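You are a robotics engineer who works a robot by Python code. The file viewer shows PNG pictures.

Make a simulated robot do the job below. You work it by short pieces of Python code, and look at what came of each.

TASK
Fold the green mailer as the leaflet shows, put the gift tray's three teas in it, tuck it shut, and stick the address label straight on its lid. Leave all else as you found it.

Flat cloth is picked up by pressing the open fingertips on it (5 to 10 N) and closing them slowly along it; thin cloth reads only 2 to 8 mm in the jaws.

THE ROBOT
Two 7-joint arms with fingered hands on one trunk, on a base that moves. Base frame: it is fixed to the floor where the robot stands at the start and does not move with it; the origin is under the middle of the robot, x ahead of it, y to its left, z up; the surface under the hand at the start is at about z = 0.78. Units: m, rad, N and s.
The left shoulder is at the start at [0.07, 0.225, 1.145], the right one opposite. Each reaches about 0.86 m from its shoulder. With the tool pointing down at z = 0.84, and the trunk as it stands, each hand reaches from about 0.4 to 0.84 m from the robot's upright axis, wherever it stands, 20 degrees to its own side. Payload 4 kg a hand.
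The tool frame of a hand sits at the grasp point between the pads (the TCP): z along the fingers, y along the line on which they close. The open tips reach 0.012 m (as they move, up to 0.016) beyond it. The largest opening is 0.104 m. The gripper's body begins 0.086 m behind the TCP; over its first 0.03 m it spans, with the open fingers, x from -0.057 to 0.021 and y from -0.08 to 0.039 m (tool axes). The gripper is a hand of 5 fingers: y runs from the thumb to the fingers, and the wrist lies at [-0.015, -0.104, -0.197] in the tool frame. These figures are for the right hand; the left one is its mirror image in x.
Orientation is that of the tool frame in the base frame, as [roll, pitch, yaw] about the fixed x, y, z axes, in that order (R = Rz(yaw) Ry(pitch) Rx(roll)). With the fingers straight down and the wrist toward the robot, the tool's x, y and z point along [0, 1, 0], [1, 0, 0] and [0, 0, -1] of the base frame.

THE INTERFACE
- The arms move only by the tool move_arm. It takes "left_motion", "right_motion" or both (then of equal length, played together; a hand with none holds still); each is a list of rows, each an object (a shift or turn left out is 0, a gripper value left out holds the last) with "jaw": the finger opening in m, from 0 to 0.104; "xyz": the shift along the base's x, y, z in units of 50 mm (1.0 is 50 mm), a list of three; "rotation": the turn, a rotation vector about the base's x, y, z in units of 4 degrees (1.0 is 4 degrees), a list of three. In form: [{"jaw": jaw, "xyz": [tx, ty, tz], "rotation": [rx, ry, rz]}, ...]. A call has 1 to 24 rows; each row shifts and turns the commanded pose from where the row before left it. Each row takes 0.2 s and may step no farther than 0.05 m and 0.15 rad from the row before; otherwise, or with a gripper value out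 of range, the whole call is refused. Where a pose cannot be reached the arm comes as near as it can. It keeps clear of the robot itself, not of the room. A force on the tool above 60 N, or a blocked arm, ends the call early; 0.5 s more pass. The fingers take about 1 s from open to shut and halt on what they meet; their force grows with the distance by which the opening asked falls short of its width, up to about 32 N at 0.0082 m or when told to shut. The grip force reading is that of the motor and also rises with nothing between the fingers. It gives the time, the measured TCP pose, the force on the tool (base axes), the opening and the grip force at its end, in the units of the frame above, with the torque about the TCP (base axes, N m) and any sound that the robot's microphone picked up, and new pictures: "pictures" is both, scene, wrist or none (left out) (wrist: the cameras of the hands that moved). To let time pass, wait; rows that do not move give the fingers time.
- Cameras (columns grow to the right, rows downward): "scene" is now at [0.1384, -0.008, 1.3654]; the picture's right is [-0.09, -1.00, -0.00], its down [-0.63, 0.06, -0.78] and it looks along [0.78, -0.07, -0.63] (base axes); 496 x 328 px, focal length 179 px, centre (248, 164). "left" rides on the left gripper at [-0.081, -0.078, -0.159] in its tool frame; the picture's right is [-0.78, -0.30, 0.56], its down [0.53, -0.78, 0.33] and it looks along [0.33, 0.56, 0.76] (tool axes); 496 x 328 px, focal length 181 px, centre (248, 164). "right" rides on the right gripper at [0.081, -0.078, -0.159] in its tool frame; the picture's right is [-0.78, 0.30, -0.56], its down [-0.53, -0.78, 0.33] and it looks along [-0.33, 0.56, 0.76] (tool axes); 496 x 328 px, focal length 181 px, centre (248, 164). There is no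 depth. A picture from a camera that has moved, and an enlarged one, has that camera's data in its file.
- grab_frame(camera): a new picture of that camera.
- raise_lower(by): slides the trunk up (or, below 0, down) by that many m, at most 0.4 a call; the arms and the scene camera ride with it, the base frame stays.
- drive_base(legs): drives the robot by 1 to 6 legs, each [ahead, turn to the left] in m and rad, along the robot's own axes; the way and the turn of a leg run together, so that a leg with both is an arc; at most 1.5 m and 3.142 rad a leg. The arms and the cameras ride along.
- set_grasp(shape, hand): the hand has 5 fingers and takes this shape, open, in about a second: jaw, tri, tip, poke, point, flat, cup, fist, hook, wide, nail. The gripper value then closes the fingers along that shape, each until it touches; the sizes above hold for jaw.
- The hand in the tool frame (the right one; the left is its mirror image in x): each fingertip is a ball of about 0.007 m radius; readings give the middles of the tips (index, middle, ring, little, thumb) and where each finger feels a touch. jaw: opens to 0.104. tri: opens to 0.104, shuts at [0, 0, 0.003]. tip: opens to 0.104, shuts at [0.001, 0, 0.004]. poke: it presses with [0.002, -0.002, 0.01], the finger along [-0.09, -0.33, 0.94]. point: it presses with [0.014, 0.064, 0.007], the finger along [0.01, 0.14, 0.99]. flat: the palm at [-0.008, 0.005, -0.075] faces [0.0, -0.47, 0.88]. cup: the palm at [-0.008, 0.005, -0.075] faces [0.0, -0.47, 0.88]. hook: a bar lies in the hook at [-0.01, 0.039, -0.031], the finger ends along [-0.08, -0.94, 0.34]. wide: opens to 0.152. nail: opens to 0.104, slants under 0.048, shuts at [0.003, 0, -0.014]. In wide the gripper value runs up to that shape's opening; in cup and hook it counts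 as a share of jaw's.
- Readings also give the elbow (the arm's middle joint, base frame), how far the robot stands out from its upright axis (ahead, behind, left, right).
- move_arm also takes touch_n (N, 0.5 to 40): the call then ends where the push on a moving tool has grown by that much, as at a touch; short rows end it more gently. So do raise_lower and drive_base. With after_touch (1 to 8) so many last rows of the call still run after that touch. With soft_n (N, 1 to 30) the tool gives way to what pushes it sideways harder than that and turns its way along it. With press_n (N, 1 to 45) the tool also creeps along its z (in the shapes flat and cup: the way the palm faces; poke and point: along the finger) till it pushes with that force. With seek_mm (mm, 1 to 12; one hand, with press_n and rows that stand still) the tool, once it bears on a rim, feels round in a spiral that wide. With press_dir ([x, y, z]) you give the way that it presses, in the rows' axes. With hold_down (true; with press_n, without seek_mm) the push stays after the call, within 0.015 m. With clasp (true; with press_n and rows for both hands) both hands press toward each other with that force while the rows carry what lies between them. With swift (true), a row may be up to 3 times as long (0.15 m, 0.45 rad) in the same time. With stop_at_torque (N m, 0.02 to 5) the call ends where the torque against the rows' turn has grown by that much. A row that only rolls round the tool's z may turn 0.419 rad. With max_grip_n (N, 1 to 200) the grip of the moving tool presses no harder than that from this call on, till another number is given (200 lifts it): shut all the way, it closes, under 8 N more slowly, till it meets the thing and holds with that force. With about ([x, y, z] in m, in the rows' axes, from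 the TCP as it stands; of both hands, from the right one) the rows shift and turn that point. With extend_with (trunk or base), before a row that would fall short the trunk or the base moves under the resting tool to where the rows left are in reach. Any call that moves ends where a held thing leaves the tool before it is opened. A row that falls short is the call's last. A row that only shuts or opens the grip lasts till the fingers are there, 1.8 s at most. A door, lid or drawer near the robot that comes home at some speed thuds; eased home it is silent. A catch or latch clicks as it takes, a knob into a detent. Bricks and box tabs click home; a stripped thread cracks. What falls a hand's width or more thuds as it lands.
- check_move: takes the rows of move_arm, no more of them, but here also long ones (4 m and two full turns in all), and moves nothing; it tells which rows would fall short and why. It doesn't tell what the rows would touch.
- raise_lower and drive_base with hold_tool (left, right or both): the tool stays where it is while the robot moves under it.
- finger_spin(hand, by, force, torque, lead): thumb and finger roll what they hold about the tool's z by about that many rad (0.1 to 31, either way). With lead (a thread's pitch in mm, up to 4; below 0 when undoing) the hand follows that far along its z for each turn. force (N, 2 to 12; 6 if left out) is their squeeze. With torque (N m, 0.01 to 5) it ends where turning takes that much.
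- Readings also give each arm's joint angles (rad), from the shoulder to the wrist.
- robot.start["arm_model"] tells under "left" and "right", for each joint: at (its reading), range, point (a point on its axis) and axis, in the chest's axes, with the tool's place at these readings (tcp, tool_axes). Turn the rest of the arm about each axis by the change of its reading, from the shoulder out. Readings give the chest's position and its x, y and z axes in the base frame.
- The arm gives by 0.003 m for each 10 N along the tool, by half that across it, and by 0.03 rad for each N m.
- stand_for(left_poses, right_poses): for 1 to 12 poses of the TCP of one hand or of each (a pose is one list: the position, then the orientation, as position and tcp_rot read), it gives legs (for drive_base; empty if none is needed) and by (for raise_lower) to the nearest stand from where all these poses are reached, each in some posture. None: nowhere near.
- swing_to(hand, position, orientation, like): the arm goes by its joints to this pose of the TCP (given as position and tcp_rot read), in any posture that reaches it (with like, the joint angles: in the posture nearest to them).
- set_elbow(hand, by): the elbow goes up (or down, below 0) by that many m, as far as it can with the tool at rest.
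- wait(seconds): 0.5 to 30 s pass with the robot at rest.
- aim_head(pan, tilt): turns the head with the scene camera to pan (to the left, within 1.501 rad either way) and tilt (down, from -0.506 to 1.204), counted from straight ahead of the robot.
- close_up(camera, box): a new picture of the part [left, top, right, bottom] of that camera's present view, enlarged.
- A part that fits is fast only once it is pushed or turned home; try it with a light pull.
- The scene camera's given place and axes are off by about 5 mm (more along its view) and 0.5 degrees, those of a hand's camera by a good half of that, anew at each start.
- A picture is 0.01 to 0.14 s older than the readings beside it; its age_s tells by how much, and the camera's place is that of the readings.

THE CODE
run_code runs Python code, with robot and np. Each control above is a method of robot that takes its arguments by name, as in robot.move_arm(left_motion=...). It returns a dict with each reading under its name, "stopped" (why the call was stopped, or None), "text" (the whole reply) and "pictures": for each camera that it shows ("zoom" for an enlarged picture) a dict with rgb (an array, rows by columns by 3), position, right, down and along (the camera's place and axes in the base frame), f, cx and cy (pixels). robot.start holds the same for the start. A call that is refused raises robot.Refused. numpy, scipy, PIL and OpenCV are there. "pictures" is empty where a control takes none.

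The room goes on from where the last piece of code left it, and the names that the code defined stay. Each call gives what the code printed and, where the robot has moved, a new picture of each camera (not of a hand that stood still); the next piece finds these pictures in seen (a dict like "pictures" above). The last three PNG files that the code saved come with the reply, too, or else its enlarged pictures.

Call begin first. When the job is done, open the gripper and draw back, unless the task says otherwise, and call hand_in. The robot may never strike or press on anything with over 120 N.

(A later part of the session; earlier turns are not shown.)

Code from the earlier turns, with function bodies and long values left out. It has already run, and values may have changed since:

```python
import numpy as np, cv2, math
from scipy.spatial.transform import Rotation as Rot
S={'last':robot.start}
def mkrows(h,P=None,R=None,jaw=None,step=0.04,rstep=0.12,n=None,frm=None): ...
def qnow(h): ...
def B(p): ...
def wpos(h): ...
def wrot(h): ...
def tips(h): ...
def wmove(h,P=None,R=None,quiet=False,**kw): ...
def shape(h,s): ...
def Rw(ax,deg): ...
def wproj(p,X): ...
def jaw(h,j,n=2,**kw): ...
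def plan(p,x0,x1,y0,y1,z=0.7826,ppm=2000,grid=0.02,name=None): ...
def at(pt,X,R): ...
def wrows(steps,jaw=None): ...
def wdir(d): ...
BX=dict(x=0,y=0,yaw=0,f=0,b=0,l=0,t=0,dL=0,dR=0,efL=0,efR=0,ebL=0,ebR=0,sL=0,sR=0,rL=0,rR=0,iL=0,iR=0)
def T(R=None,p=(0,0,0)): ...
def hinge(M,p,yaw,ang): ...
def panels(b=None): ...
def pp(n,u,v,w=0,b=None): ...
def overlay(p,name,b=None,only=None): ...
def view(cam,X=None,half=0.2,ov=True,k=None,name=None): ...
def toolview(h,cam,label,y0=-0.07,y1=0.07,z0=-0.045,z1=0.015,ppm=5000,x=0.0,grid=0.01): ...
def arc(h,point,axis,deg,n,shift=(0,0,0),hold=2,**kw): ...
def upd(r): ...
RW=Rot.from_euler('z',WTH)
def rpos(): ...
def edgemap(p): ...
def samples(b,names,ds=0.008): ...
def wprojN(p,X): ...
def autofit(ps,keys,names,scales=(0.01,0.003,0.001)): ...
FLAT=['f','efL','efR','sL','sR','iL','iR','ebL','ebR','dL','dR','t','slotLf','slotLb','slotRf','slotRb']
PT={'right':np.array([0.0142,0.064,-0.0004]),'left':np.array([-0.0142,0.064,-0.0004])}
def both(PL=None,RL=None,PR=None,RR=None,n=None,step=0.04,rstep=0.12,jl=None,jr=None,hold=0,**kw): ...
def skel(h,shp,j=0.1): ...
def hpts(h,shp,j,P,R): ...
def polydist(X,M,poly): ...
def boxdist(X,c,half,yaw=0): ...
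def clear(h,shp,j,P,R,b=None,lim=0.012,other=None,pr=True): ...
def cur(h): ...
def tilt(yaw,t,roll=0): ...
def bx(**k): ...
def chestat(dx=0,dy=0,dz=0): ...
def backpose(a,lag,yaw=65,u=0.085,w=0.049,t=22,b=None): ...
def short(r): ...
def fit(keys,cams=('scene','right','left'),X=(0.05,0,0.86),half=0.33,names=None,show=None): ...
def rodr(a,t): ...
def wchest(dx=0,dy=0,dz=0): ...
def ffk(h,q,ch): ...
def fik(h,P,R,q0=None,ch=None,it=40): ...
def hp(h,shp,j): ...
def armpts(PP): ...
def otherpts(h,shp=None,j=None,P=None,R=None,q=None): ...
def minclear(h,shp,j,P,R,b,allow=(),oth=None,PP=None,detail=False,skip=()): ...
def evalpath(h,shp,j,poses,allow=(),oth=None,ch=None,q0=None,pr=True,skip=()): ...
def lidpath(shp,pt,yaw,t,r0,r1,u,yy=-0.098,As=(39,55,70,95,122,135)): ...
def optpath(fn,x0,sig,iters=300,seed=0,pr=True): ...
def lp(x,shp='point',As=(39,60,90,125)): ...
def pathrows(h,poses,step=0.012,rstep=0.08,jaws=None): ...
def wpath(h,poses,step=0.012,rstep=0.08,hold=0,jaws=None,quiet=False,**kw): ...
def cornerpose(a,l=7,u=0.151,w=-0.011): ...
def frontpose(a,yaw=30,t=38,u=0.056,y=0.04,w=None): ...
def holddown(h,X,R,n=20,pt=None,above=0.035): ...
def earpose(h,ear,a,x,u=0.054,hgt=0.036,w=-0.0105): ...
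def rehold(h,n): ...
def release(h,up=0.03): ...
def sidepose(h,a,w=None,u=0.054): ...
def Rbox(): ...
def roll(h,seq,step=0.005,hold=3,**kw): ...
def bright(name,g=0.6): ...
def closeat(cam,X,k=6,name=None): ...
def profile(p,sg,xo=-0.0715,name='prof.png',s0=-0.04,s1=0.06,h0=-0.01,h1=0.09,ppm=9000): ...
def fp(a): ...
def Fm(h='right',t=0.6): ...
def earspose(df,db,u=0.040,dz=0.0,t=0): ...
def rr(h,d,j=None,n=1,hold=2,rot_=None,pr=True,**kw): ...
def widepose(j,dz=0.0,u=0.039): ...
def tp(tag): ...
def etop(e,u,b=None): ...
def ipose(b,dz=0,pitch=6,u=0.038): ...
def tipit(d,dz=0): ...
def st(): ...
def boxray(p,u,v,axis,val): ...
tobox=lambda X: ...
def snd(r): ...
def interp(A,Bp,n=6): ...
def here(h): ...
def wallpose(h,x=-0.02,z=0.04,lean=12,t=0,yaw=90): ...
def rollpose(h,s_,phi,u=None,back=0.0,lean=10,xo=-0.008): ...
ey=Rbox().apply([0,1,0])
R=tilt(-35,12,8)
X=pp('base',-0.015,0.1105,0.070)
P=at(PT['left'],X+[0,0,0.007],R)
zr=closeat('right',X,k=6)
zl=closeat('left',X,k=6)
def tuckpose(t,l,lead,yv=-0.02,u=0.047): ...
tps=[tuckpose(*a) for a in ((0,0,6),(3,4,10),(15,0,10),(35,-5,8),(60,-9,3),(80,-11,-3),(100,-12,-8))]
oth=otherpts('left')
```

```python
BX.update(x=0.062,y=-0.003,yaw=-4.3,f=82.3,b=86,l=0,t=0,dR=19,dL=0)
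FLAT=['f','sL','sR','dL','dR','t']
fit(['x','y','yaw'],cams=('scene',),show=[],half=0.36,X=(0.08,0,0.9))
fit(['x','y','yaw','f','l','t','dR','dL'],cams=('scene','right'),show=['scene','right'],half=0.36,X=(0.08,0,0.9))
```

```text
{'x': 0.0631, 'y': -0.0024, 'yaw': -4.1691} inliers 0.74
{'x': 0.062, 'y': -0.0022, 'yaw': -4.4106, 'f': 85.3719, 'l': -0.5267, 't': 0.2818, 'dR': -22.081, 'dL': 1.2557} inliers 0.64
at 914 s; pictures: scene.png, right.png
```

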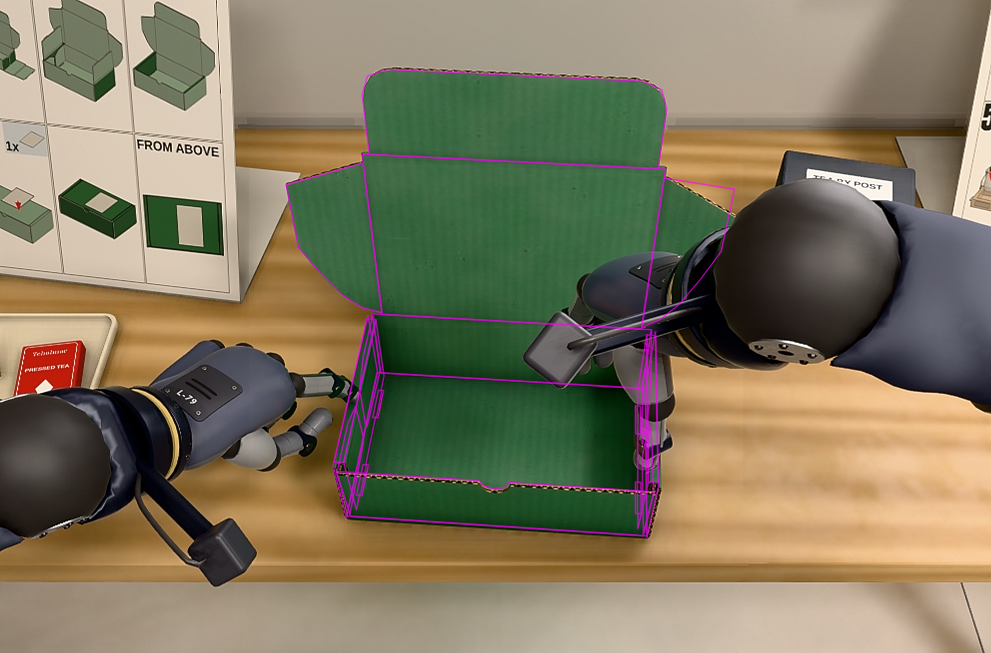

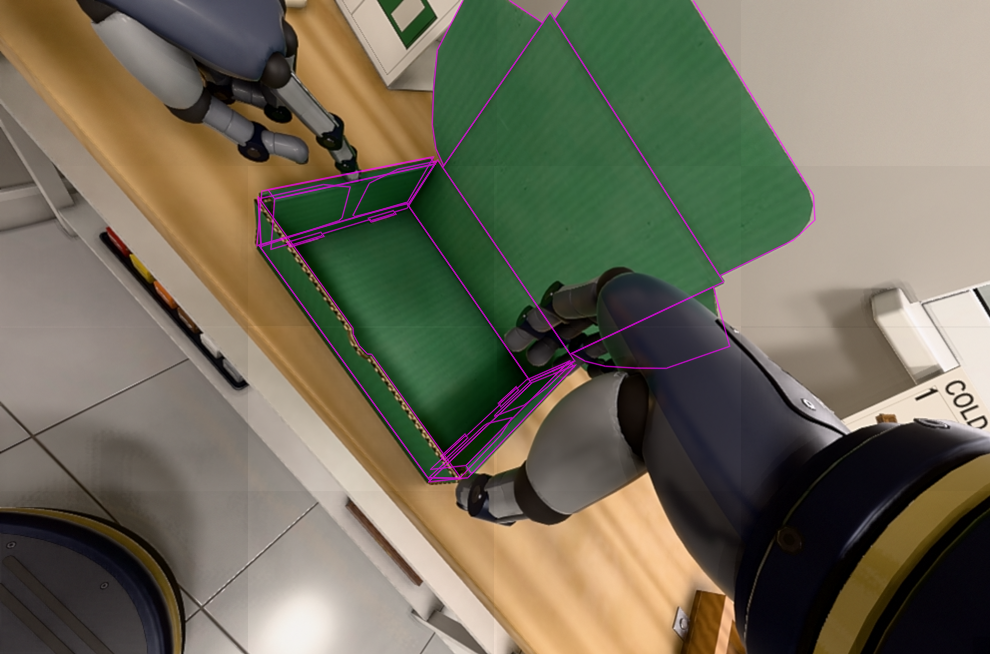

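```python
BX.update(dR=19,dL=0.5,t=0.3,l=-0.3)
tps=[tuckpose(*a) for a in ((0,0,6),(3,4,10),(15,0,10),(35,-5,8),(60,-9,3),(80,-11,-3),(100,-12,-8))]
shape('right','tri'); jaw('right',0.04,3); print(np.round(np.array(S['right_fingertips']),4))
p=tps[0]; a=(np.array([0.05,-0.06,1.06]),Rbox()*tilt(10,10),BX); b_=(p[0]+[-0.02,0,0.045],p[1],BX); c=(p[0]+[0,0,0.035],p[1],BX)
w=evalpath('right','tri',0.04,interp(here('right'),a,3)+interp(a,b_,3)+[c,p],oth=oth)
if w>0.005:
    wpath('right',[a,b_,c],step=0.025,hold=3); wpath('right',[p],step=0.01,hold=2); st()
    view('right',p[0],half=0.08,ov=True); view('scene',half=0.36,X=(0.08,0,0.9))
```

```text
[[ 0.0089  0.0273  0.004 ]
 [-0.0085  0.0269  0.0041]
 [-0.0252 -0.0065 -0.0551]
 [-0.0354 -0.0079 -0.0616]
 [-0.0002 -0.028   0.0028]]
[ 0.006 -0.069  0.975] q [ 1.27  0.64 -1.33  2.06  0.76 -1.4   1.09] e 0.0000 ['middle-t 90', 'middle-l 92', 'middle-dR 100', 'thumb-f 114']
[ 0.028 -0.064  1.018] q [ 1.37  0.59 -1.32  2.02  0.77 -1.47  1.17] e 0.0001 ['middle-t 74', 'middle-l 85', 'middle-dR 94', 'thumb-f 156']
[ 0.05 -0.06  1.06] q [ 1.47  0.54 -1.33  1.95  0.78 -1.53  1.24] e 0.0001 ['middle-t 63', 'middle-l 89', 'middle-dR 101', 'index-dL 177']
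[ 0.077 -0.05   1.069] q [ 1.53  0.46 -1.35  1.79  0.85 -1.53  1.22] e 0.0001 ['middle-t 41', 'middle-l 79', 'middle-dR 98', 'index-dL 163']
[ 0.105 -0.039  1.079] q [ 1.58  0.37 -1.36  1.61  0.9  -1.53  1.2 ] e 0.0001 ['middle-t 23', 'middle-l 78', 'middle-dR 103', 'index-dL 153']
[ 0.132 -0.029  1.088] q [ 1.62  0.28 -1.38  1.41  0.96 -1.52  1.16] e 0.0001 ['middle-t 23', 'middle-l 85', 'middle-dR 115', 'index-dL 149']
[ 0.152 -0.029  1.078] q [ 1.61  0.25 -1.38  1.32  0.94 -1.47  1.12] e 0.0000 ['index-t 24', 'thumb-l 78', 'middle-dR 112', 'index-dL 144']
[ 0.152 -0.029  1.043] q [ 1.55  0.26 -1.41  1.34  0.9  -1.43  1.15] e 0.0000 ['index-t 17', 'thumb-l 45', 'middle-dR 89', 'index-dL 126']
right P [ 0.156  -0.0303  1.0753] F [ 0.5 -0.7  0.5] touch None q [ 1.51  0.23 -1.25  1.31  0.82 -1.53  1.05]
right P [ 0.1517 -0.0274  1.0462] F [ 0.3 -0.1 -0.2] touch None q [ 1.46  0.24 -1.26  1.35  0.78 -1.51  1.09]
   R [-0.1  0.2 -0. ] gap 0.0407 g 0.0 None
   L [-0.3 -0.  19.4] gap 0.0959 g 0.0 [[-0.0165, 0.0655, 0.0041], None, None, None, None]
at 922 s; pictures: scene, right, left, right.png, scene.png
```

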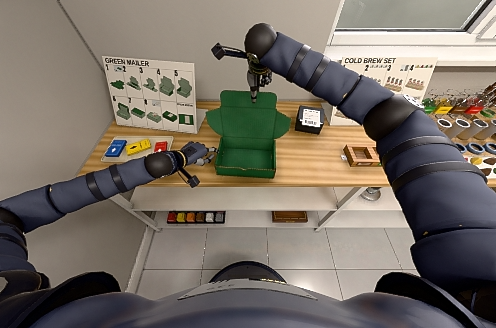

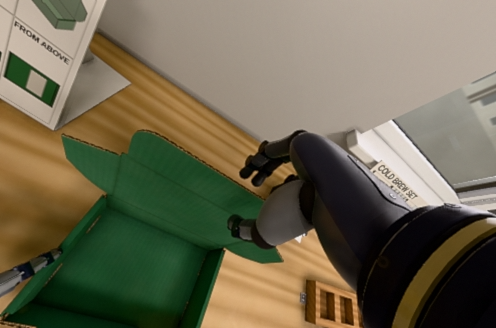

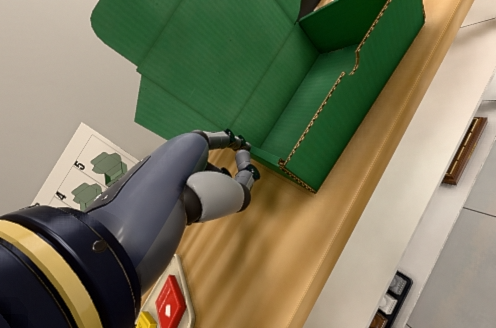

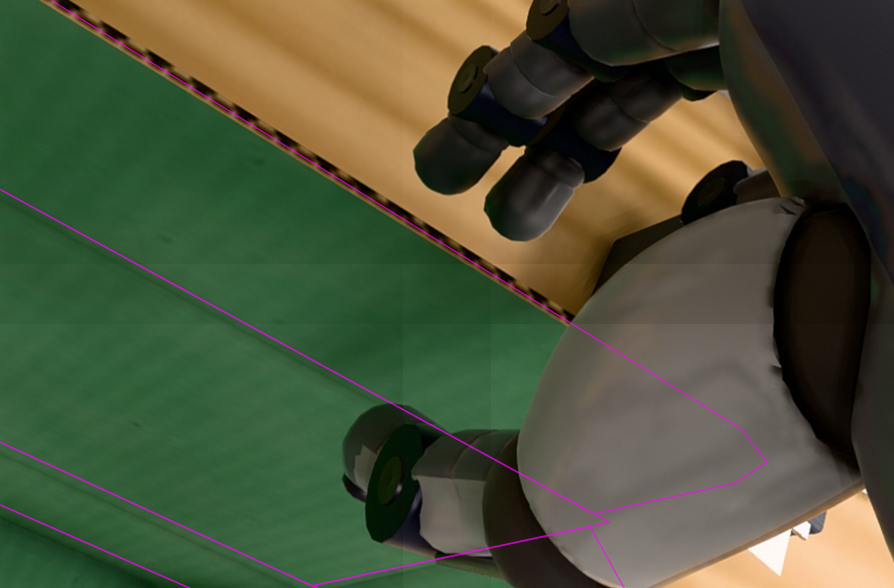

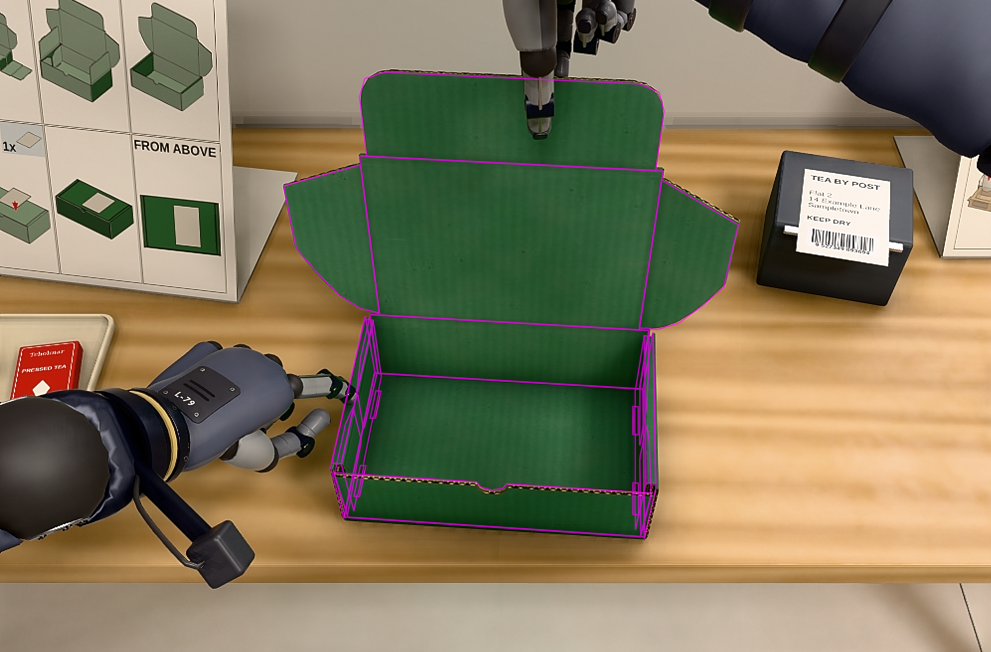

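```python
r=rr('right',[0,0,-0.002],n=1,hold=0,pr=False)
r=rr('right',[0,0,0],j=0.0,n=1,hold=5,pr=False,max_grip_n=16); snd(r); st()
def follow(h,poses,start,step=0.004,rstep=0.04,hold=3,**kw):
    rows=[];frm=(B(start[0]),RW*start[1])
    for p in poses:
        P,R=B(p[0]),RW*p[1]; rows+=mkrows(h,P,R,None,step,rstep,frm=frm); frm=(P,R)
    rows+=[{}]*hold
    for i in range(0,len(rows),24):
        r=upd(robot.move_arm(**{h+'_motion':rows[i:i+24]},**kw)); snd(r)
        if r['stopped']: print('!!',r['stopped']); break
    print(h,'err',np.round(wpos(h)-poses[-1][0],4),'q',np.round(qnow(h),2)); return r
follow('right',tps[1:3],tps[0]); st()
follow('right',[tuckpose(25,-3,9),tps[3]],tps[2]); st()
BX.update(tps[3][2]); view('scene',half=0.36,X=(0.08,0,0.9)); view('left',(0.14,0,0.97),half=0.2); view('right',tps[3][0],half=0.12,ov=True)
```

```text
R [0.1 0.1 0. ] gap 0.0 g 16.1 [[0.0081, -0.0015, 0.0029], [-0.0102, -0.0003, 0.0031], None, None, [-0.0004, -0.0039, 0.0026]]
   L [-0.5  0.  19.7] gap 0.0959 g 0.0 [[-0.0147, 0.0658, 0.0041], None, None, None, None]
right err [-0.0033  0.0003  0.0032] q [ 1.39  0.33 -1.38  1.66  0.43 -1.49  1.34]
   R [0.2 2.5 0.5] gap 0.0 g 15.9 [[0.0096, -0.0007, 0.0035], [-0.0095, 0.0001, 0.0034], None, None, [-0.0004, -0.0025, 0.004]]
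   L [ 0.3 -0.4 19.7] gap 0.0959 g 0.0 [[-0.0167, 0.0648, 0.0042], None, None, None, None]
right err [-0.004   0.0017  0.0056] q [ 1.34  0.35 -1.46  1.75  0.13 -1.49  1.47]
   R [-0.8  1.5  7. ] gap 0.0 g 16.4 [[0.0089, 0.0011, -0.0002], [-0.009, 0.0015, 0.002], None, None, [0.0, -0.0024, 0.0043]]
   L [ 0.6  0.1 18.9] gap 0.0 g 0.1 [[-0.0147, 0.0649, 0.0036], None, None, None, None]
at 931 s; pictures: scene, right, left, scene.png, left.png, right.png
```

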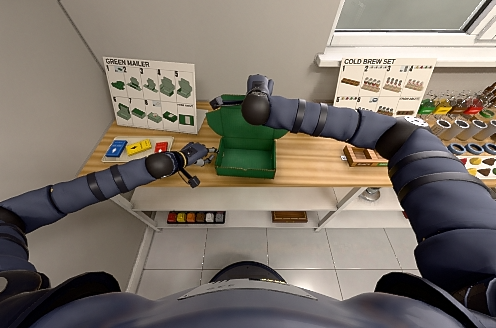

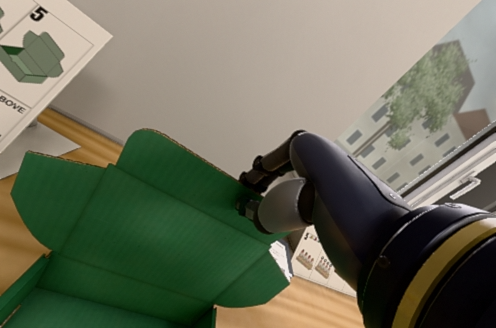

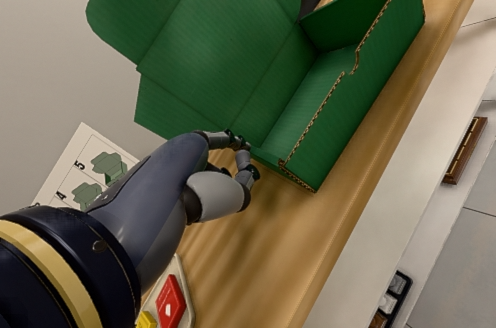

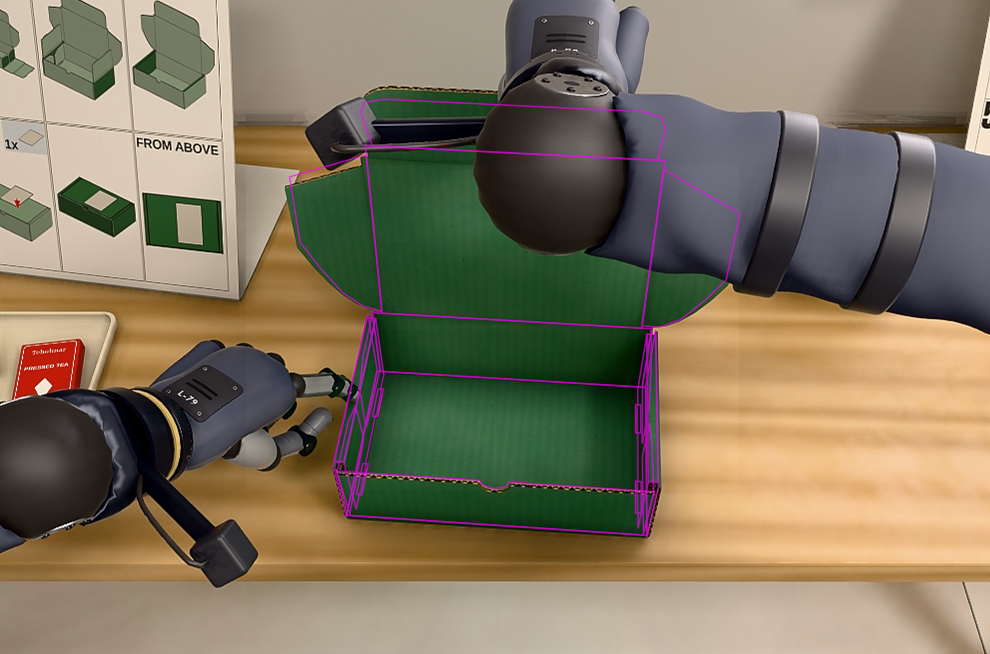

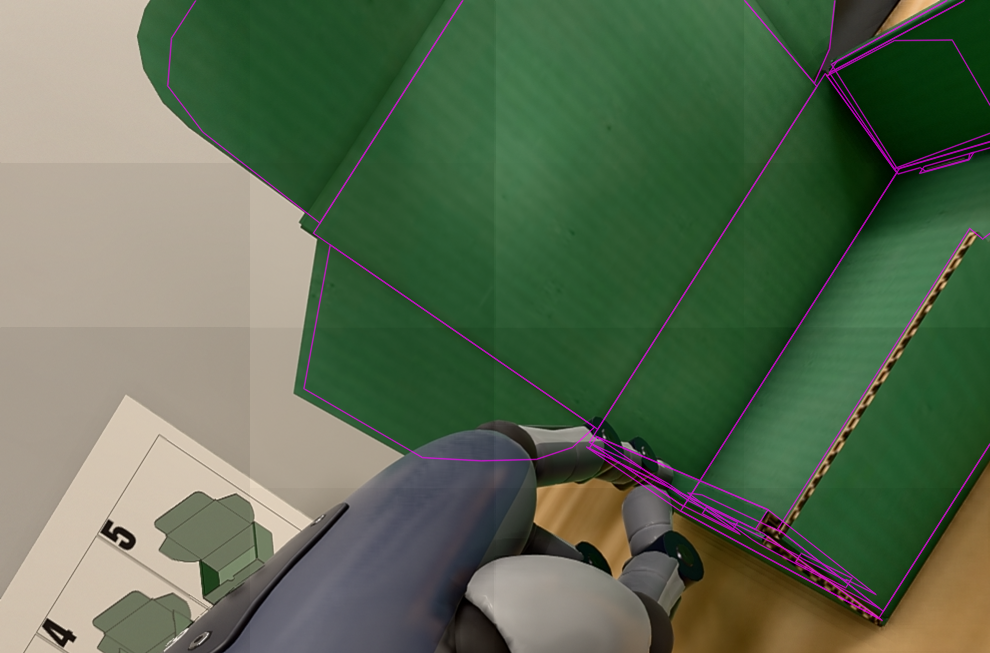

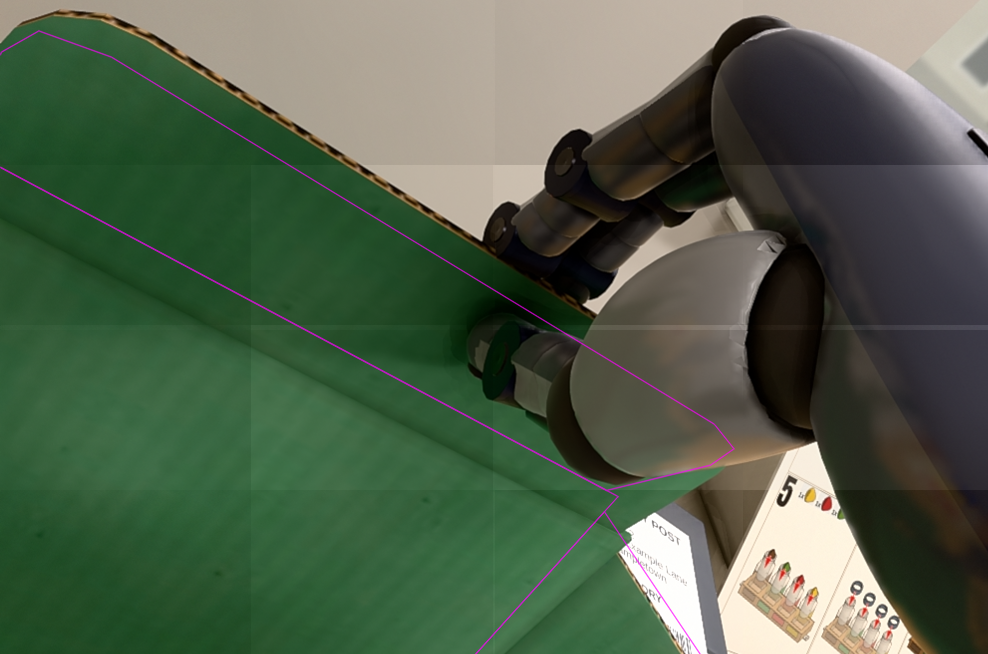

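```python
BX.update(t=18,l=-2)
fit(['l','t'],cams=('scene','left','right'),show=[],half=0.3,X=(0.1,0,0.95))
p2=tuckpose(55,-8,-8); p3=tuckpose(75,-10,-12)
follow('right',[p2],tps[3]); st()
follow('right',[p3],p2); st()
BX.update(t=65,l=-8)
fit(['l','t'],cams=('scene','left','right'),show=['left','right','scene'],half=0.3,X=(0.1,0,0.95))
```

```text
{'l': 1.772, 't': 11.9416} inliers 0.44
right err [-0.0038  0.0022  0.0135] q [ 1.35  0.36 -1.49  1.77  0.12 -1.49  1.5 ]
   R [-1.   1.4 15.3] gap 0.0015 g 16.6 [[0.0097, 0.0018, 0.0021], [-0.014, 0.0021, 0.0024], None, None, [-0.0017, -0.0018, 0.0028]]
   L [ 1.9 -0.6 18.8] gap 0.0 g 0.0 [[-0.0156, 0.0655, 0.0039], None, None, None, None]
right err [-0.0043  0.0009  0.0067] q [ 1.27  0.36 -1.62  1.79 -0.24 -1.52  1.66]
   R [-0.4 -0.1  8.4] gap 0.0001 g 15.8 [[0.0079, -0.0002, 0.0043], [-0.0094, -0.0003, 0.0041], None, None, [0.0, -0.0029, 0.0021]]
   L [ 1.6 -0.3 19.2] gap 0.0961 g 0.0 [[-0.0162, 0.0644, 0.0053], None, None, None, None]
{'l': -6.0549, 't': 63.6287} inliers 0.45
at 935 s; pictures: scene, right, left, left.png, right.png, scene.png
```

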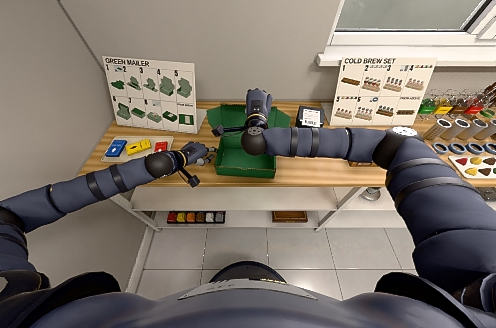

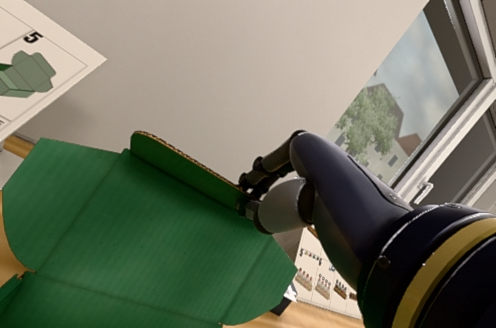

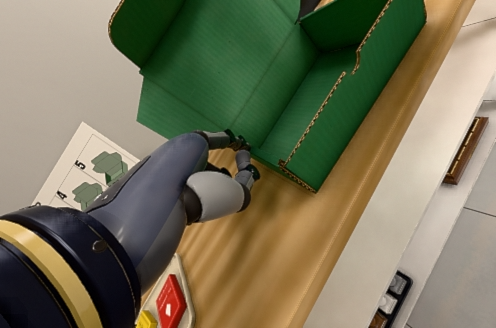

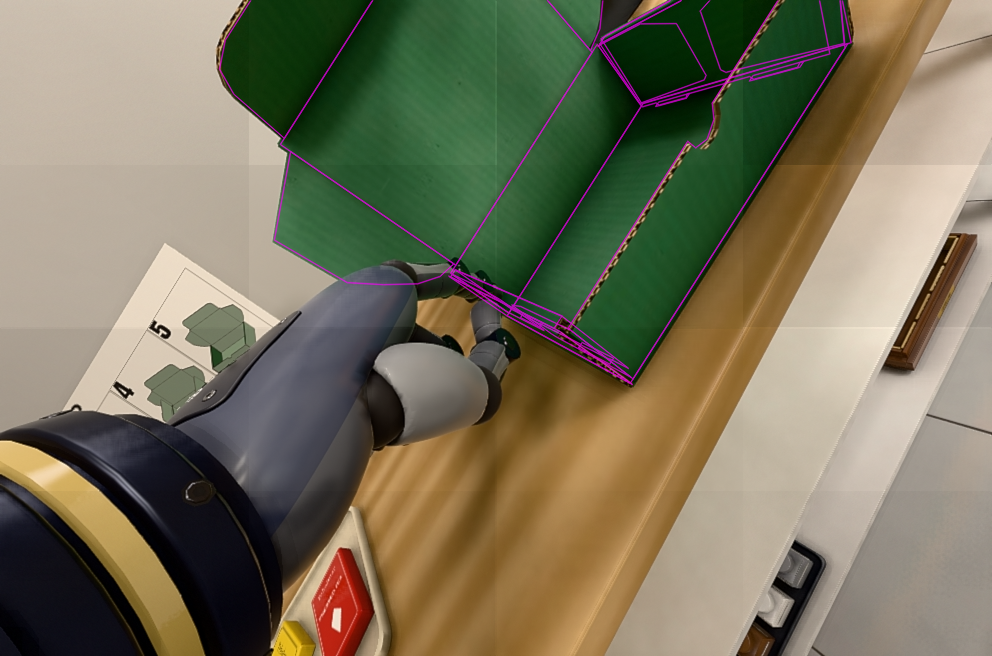

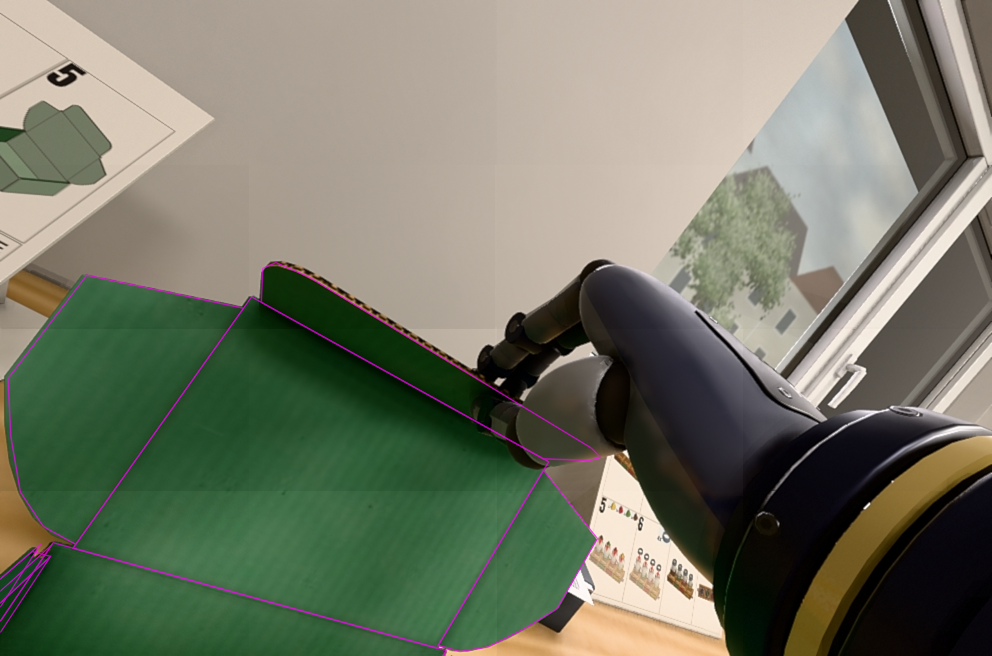

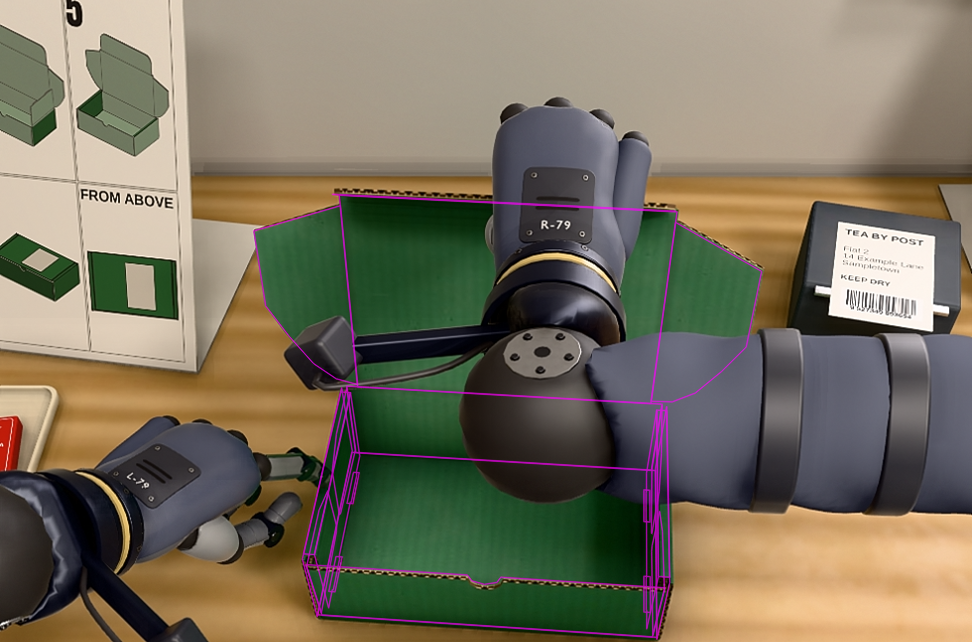

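```python
p4=tuckpose(92,-10,-16); p5=tuckpose(106,-10,-22)
evalpath('right','tri',0.004,[p4,p5],allow=[('index','t'),('middle','t'),('thumb','t')],oth=otherpts('left'))
follow('right',[p4,p5],p3); st()
BX.update(t=100,l=-8)
fit(['l','t'],cams=('scene','left','right'),show=['left'],half=0.3,X=(0.1,0,0.95))
for t_ in (95,85,75):
    pn=tuckpose(t_,-7,-16); follow('right',[pn],p5); p5=pn; print(S['right_mean force'])
    fit(['l','t'],cams=('left','right'),show=[],half=0.3,X=(0.1,0,0.95))
    if S['right_mean force'][2]<1: break
```

```text
[ 0.125 -0.027  1.001] q [ 1.15  0.34 -1.69  1.7  -0.6  -1.54  1.77] e 0.0001 ['ring-t 20', 'middle-l 37', 'cam-OTHER 38', 'middle-dR 80']
[ 0.124 -0.027  0.989] q [ 1.07  0.32 -1.71  1.61 -0.81 -1.54  1.84] e 0.0002 ['ring-t 20', 'cam-OTHER 31', 'middle-l 36', 'wrist-f 78']
right err [-0.0021  0.0001  0.0059] q [ 1.16  0.3  -1.81  1.62 -0.74 -1.62  1.89]
   R [-0.5 -1.   6.4] gap 0.0001 g 15.8 [[0.0098, -0.0003, 0.0059], [-0.004, 0.0012, 0.0083], None, None, [0.0009, -0.0048, 0.0014]]
   L [ 1.1  0.4 19.1] gap 0.0961 g 0.1 [[-0.0162, 0.0652, 0.0043], None, None, None, None]
{'l': -8.5381, 't': 102.3153} inliers 0.41
right err [-0.0015  0.0002  0.0048] q [ 1.17  0.32 -1.79  1.68 -0.69 -1.63  1.84]
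[-1.34, -1.72, 3.59]
{'l': -3.2321, 't': 90.5018} inliers 0.29
right err [-0.0025 -0.0005  0.0033] q [ 1.21  0.34 -1.71  1.77 -0.48 -1.58  1.74]
[-0.39, 0.49, 3.42]
{'l': -3.7465, 't': 82.86} inliers 0.34
right err [-0.0037 -0.0005  0.0012] q [ 1.26  0.36 -1.62  1.81 -0.24 -1.55  1.65]
[-0.67, -1.54, 2.49]
{'l': -4.5726, 't': 72.982} inliers 0.32
at 943 s; pictures: scene, right, scene.png, left.png, right.png
```

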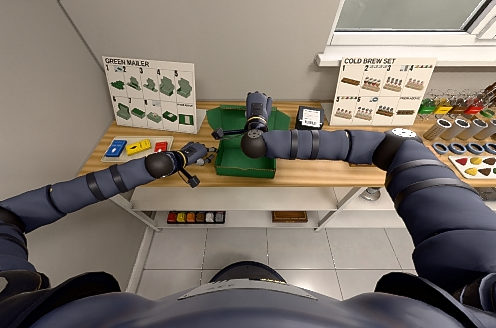

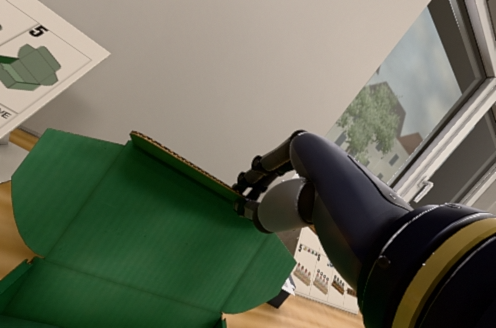

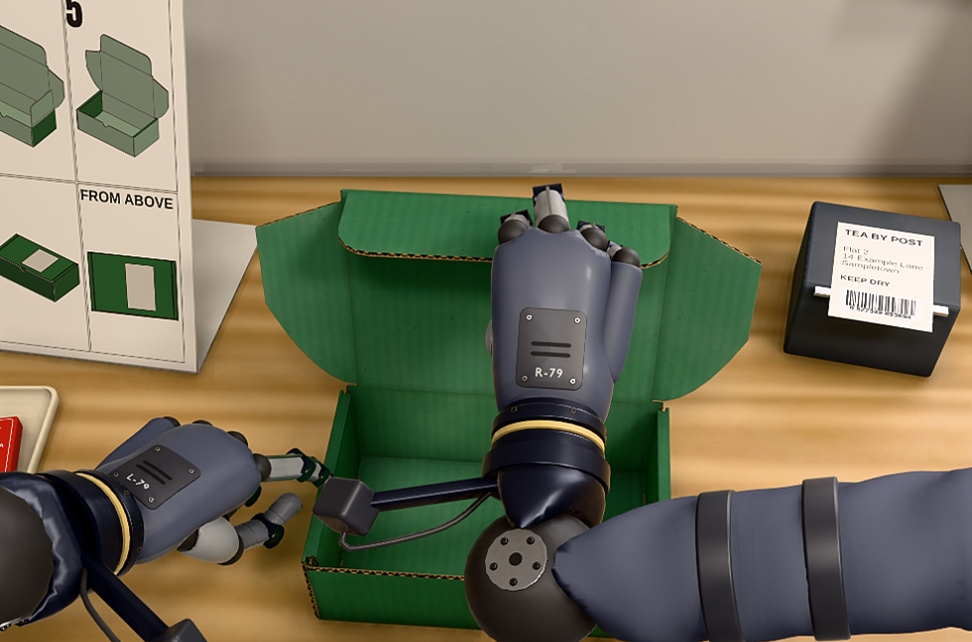

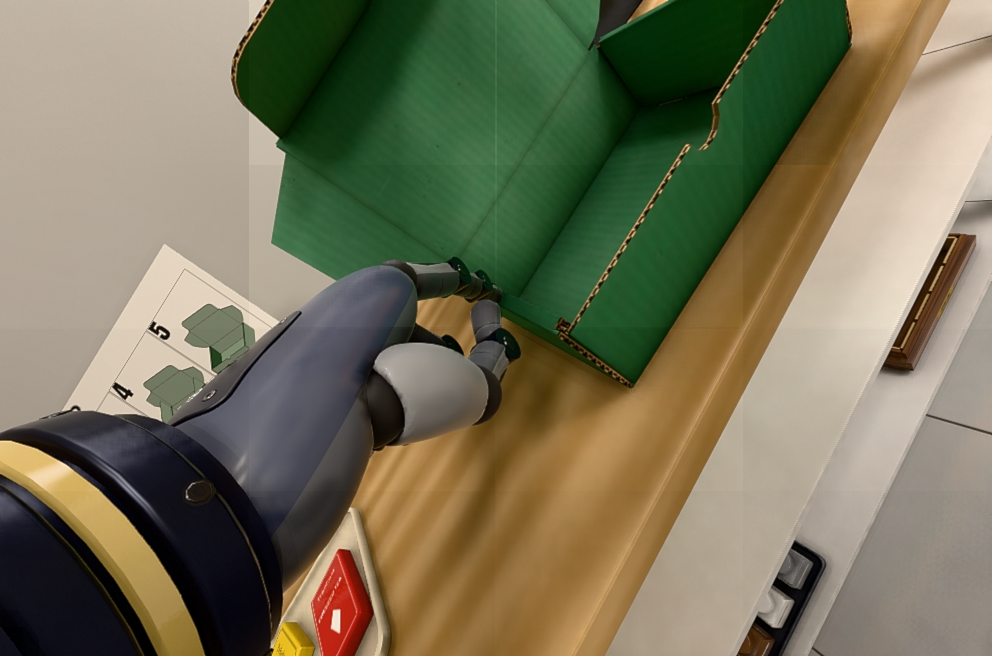

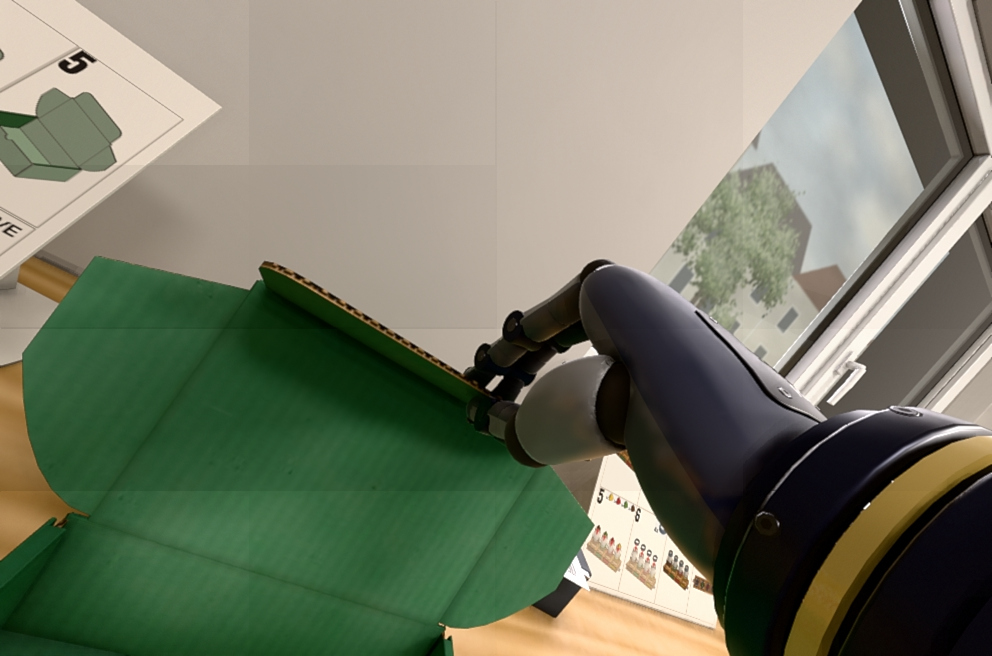

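```python
r=rr('right',[0,0,0],j=0.04,n=1,hold=3,pr=False); snd(r)
zt=wrot('right').apply([0,0,1]); rr('right',-0.05*zt,n=3,hold=0,pr=False)
wmove('right',[-0.02,-0.16,1.02],tilt(35,25),step=0.03,quiet=True); shape('right','point')
BX.update(t=62,l=-1)
fit(['x','y','yaw','l','t','dR'],cams=('scene','left','right'),show=['scene'],half=0.33,X=(0.08,0,0.92))
def dustpose(h,d,l=None,yaw=60,t=10,u=0.047,v=0.092,w=-0.0095,roll_=0):
    n='dR' if h=='right' else 'dL'; sg=1 if h=='right' else -1
    b=bx(**{n:d,'l':BX['l'] if l is None else l}); R=Rbox()*tilt(sg*yaw,t,sg*roll_)
    return at(PT[h],pp(n,u,sg*v,w,b),R),R,b
print(pp('dR',0.047,0.092,0),pp('dL',0.047,-0.092,0))
oth=otherpts('left')
for yaw,t in ((60,10),(70,20),(75,35)):
    print(yaw,t); evalpath('right','point',0.1,[dustpose('right',d,yaw=yaw,t=t) for d in (10,40,70,95,115)],allow=[('index','dR')],oth=oth)
```

```text
{'x': 0.0621, 'y': -0.0022, 'yaw': -4.2926, 'l': -2.5999, 't': 68.2031, 'dR': 15.7551} inliers 0.61
[ 0.1272 -0.1577  0.9417] [0.162  0.1428 0.9403]
60 10
[ 0.117 -0.221  0.929] q [ 1.5   0.87 -1.76  1.37  2.15 -0.64 -0.81] e 0.0002 ['thumb-dR 15', 'index-l 40', 'index-t 58', 'index-sR 90']
[ 0.094 -0.214  0.931] q [ 1.53  0.92 -1.8   1.5   2.09 -0.6  -0.72] e 0.0001 ['thumb-dR 19', 'index-l 40', 'index-t 57', 'index-rR 89']
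[ 0.077 -0.195  0.933] q [ 1.56  0.93 -1.84  1.59  2.   -0.55 -0.6 ] e 0.0002 ['thumb-dR 26', 'index-l 41', 'index-t 46', 'index-rR 87']
[ 0.072 -0.175  0.934] q [ 1.57  0.91 -1.86  1.63  1.93 -0.52 -0.5 ] e 0.0001 ['thumb-dR 32', 'index-t 33', 'index-l 41', 'index-rR 87']
[ 0.074 -0.159  0.934] q [ 1.57  0.87 -1.86  1.63  1.88 -0.5  -0.43] e 0.0001 ['index-t 24', 'thumb-dR 36', 'index-l 39', 'index-rR 88']
70 20
[ 0.129 -0.222  0.918] q [ 1.22  0.82 -1.38  1.16  2.32 -0.86 -1.26] e 0.0002 ['thumb-dR 18', 'index-l 40', 'index-t 61', 'index-sR 90']
[ 0.106 -0.214  0.921] q [ 1.2   0.89 -1.38  1.3   2.28 -0.8  -1.19] e 0.0001 ['thumb-dR 24', 'index-l 40', 'index-t 60', 'index-rR 89']
[ 0.089 -0.196  0.923] q [ 1.2   0.92 -1.4   1.41  2.23 -0.73 -1.11] e 0.0000 ['thumb-dR 31', 'index-l 41', 'index-t 52', 'index-rR 87']
[ 0.084 -0.176  0.923] q [ 1.21  0.9  -1.42  1.46  2.19 -0.69 -1.05] e 0.0000 ['thumb-dR 37', 'index-t 39', 'index-l 41', 'index-rR 87']
[ 0.086 -0.159  0.923] q [ 1.21  0.87 -1.43  1.47  2.15 -0.66 -1.  ] e 0.0000 ['index-t 30', 'index-l 39', 'thumb-dR 40', 'index-rR 88']
75 35
[ 0.137 -0.215  0.903] q [ 1.48  0.67 -2.19  0.9   0.37  1.02  1.09] e 0.0003 ['thumb-dR 21', 'index-l 40', 'index-t 65', 'index-sR 90']
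[ 0.114 -0.208  0.906] q [ 1.49  0.76 -2.14  1.08  0.3   0.91  1.09] e 0.0002 ['thumb-dR 27', 'index-l 40', 'index-t 64', 'index-rR 89']
[ 0.097 -0.189  0.908] q [ 1.49  0.81 -2.09  1.21  0.26  0.82  1.09] e 0.0001 ['thumb-dR 34', 'index-l 41', 'index-t 57', 'index-rR 87']
[ 0.092 -0.169  0.909] q [ 1.47  0.81 -2.05  1.27  0.23  0.75  1.11] e 0.0001 ['thumb-dR 40', 'index-l 41', 'index-t 49', 'index-rR 87']
[ 0.094 -0.153  0.909] q [ 1.47  0.79 -2.03  1.28  0.22  0.71  1.11] e 0.0003 ['index-l 39', 'index-t 39', 'middle-dR 41', 'index-rR 88']
at 950 s; pictures: scene, right, left, left.png, right.png, scene.png
```

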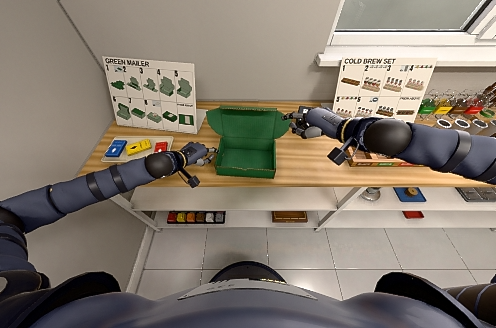

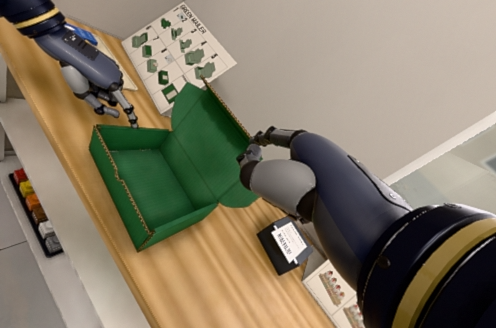

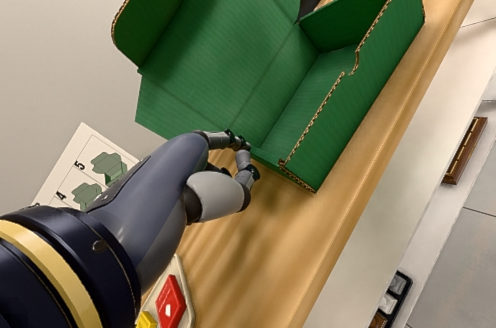

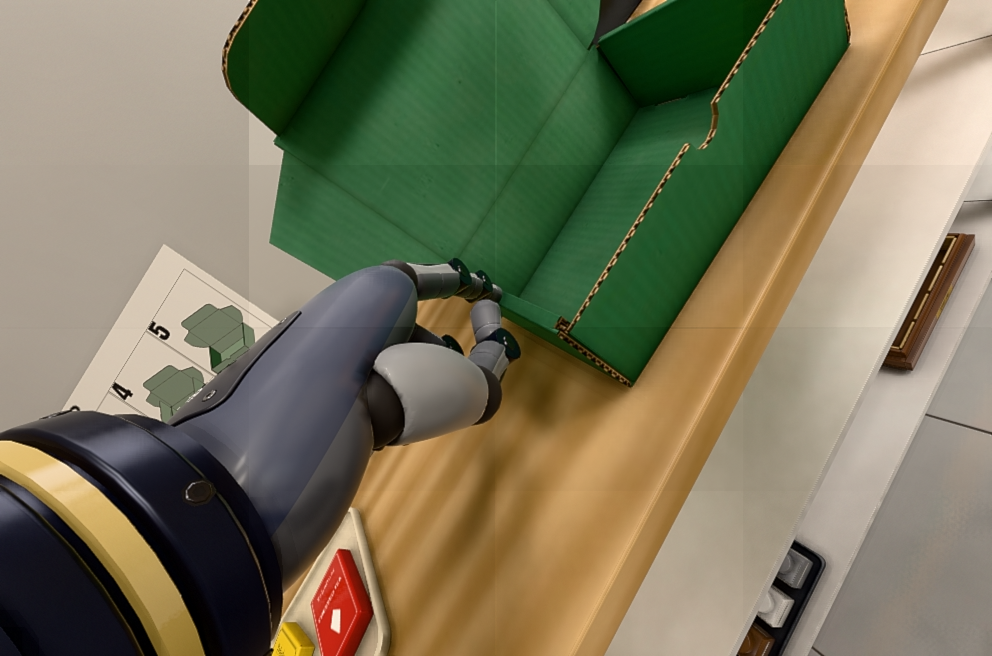

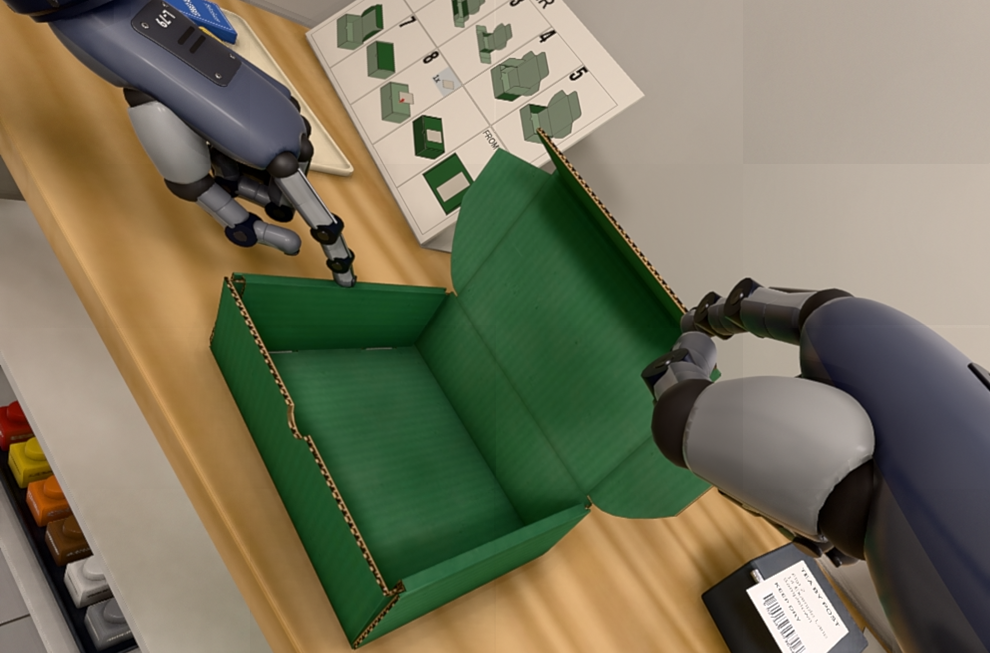

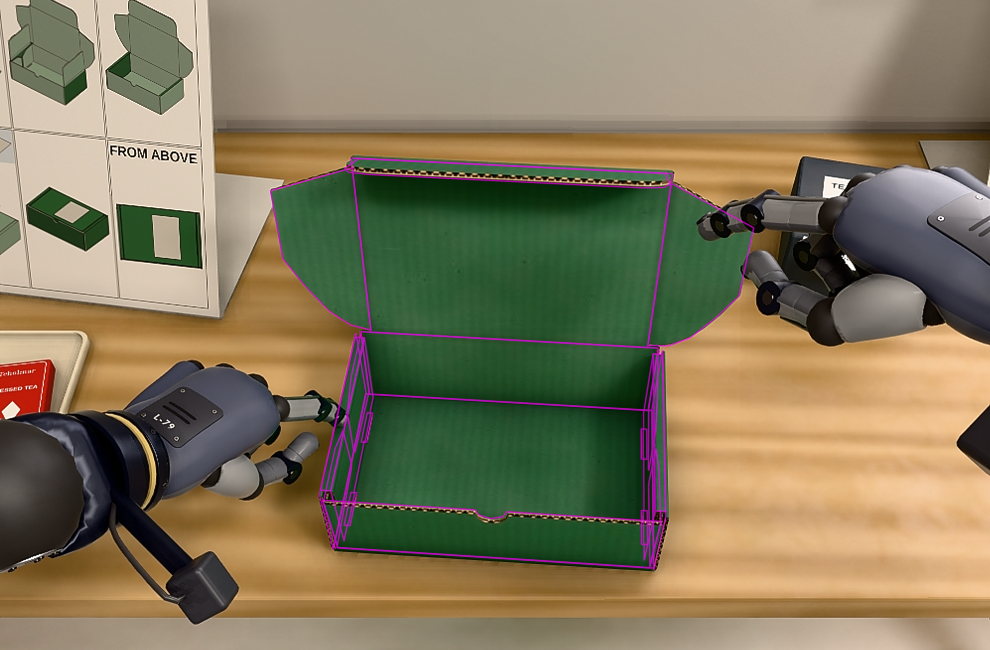

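```python
def Rside(h,yaw,pitch):
    sg=1 if h=='right' else -1
    R0=Rot.from_matrix(np.array([[0,0,sg],[0,-sg,0],[1,0,0]],float).T)
    return Rbox()*Rw('z',sg*yaw)*Rw('y',pitch)*R0
def dustpinch(h,d,yaw,l=None,u=0.045,v=0.09,pitch=15,back=0):
    n='dR' if h=='right' else 'dL'; sg=1 if h=='right' else -1
    b=bx(**{n:d,'l':BX['l'] if l is None else l}); R=Rside(h,yaw,pitch)
    return at(np.array([0,0,0.003+back]),pp(n,u,sg*v,0,b),R),R,b
print(np.round(Rside('right',0,0).as_matrix(),2))
shape('right','tri'); jaw('right',0.04,3)
dps=[dustpinch('right',*a) for a in ((16,64),(40,52),(65,36),(90,18),(115,0))]
pre=dustpinch('right',16,64,back=0.04)
print(np.round(qnow('right'),2))
evalpath('right','tri',0.04,interp(here('right'),pre,5),oth=oth)
q=qnow('right')
for p in interp(here('right'),pre,5): q=fik('right',p[0],p[1],q)[0]
evalpath('right','tri',0.004,dps,allow=[('index','dR'),('middle','dR'),('thumb','dR')],oth=oth,q0=q)
```

```text
[[-0.   -0.07  1.  ]
 [ 0.   -1.   -0.07]
 [ 1.    0.    0.  ]]
[ 1.52  1.23 -1.68  2.3   0.63 -0.58  0.96]
[ 0.008 -0.166  1.006] q [ 1.35  1.24 -1.61  2.2   0.45 -0.44  1.31] e 0.0001 ['index-t 80', 'middle-dR 93', 'middle-l 118', 'thumb-rR 144']
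[ 0.033 -0.172  0.992] q [ 1.12  1.21 -1.44  2.1   0.23 -0.36  1.72] e 0.0001 ['middle-dR 64', 'index-t 71', 'index-l 99', 'thumb-rR 132']
[ 0.057 -0.179  0.978] q [ 0.84  1.15 -1.19  1.99  0.05 -0.32  2.05] e 0.0000 ['middle-dR 39', 'index-t 72', 'index-l 84', 'thumb-rR 121']
[ 0.082 -0.185  0.965] q [ 0.58  1.03 -0.92  1.9   0.02 -0.31  2.22] e 0.0000 ['index-dR 21', 'index-l 77', 'index-t 82', 'thumb-rR 113']
[ 0.107 -0.192  0.951] q [ 0.4   0.86 -0.69  1.8   0.07 -0.31  2.27] e 0.0000 ['index-dR 25', 'thumb-l 79', 'thumb-t 90', 'thumb-rR 106']
[ 0.126 -0.158  0.94 ] q [ 0.46  0.74 -0.73  1.73  0.04 -0.35  2.24] e 0.0001 ['ring-dR 26', 'thumb-l 37', 'index-t 62', 'middle-sR 80']
[ 0.11  -0.148  0.942] q [ 0.26  0.53 -0.53  1.87 -0.21 -0.62  2.21] e 0.0000 ['ring-dR 25', 'index-l 36', 'index-t 61', 'middle-rR 78']
[ 0.099 -0.131  0.944] q [ 0.15  0.19 -0.44  1.91 -0.61 -0.86  2.22] e 0.0001 ['ring-dR 25', 'index-l 35', 'index-t 58', 'little-rR 71']
[ 0.096 -0.111  0.944] q [ 0.15 -0.1  -0.47  1.79 -1.08 -1.06  2.37] e 0.0003 ['ring-dR 25', 'index-l 34', 'index-t 55', 'little-rR 61']
[ 0.101 -0.091  0.944] q [ 0.36 -0.17 -0.66  1.5  -1.23 -1.51  2.64] e 0.0008 ['ring-dR 26', 'index-l 32', 'wrist-OTHER 40', 'index-t 53']
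at 953 s; pictures: scene, right
```

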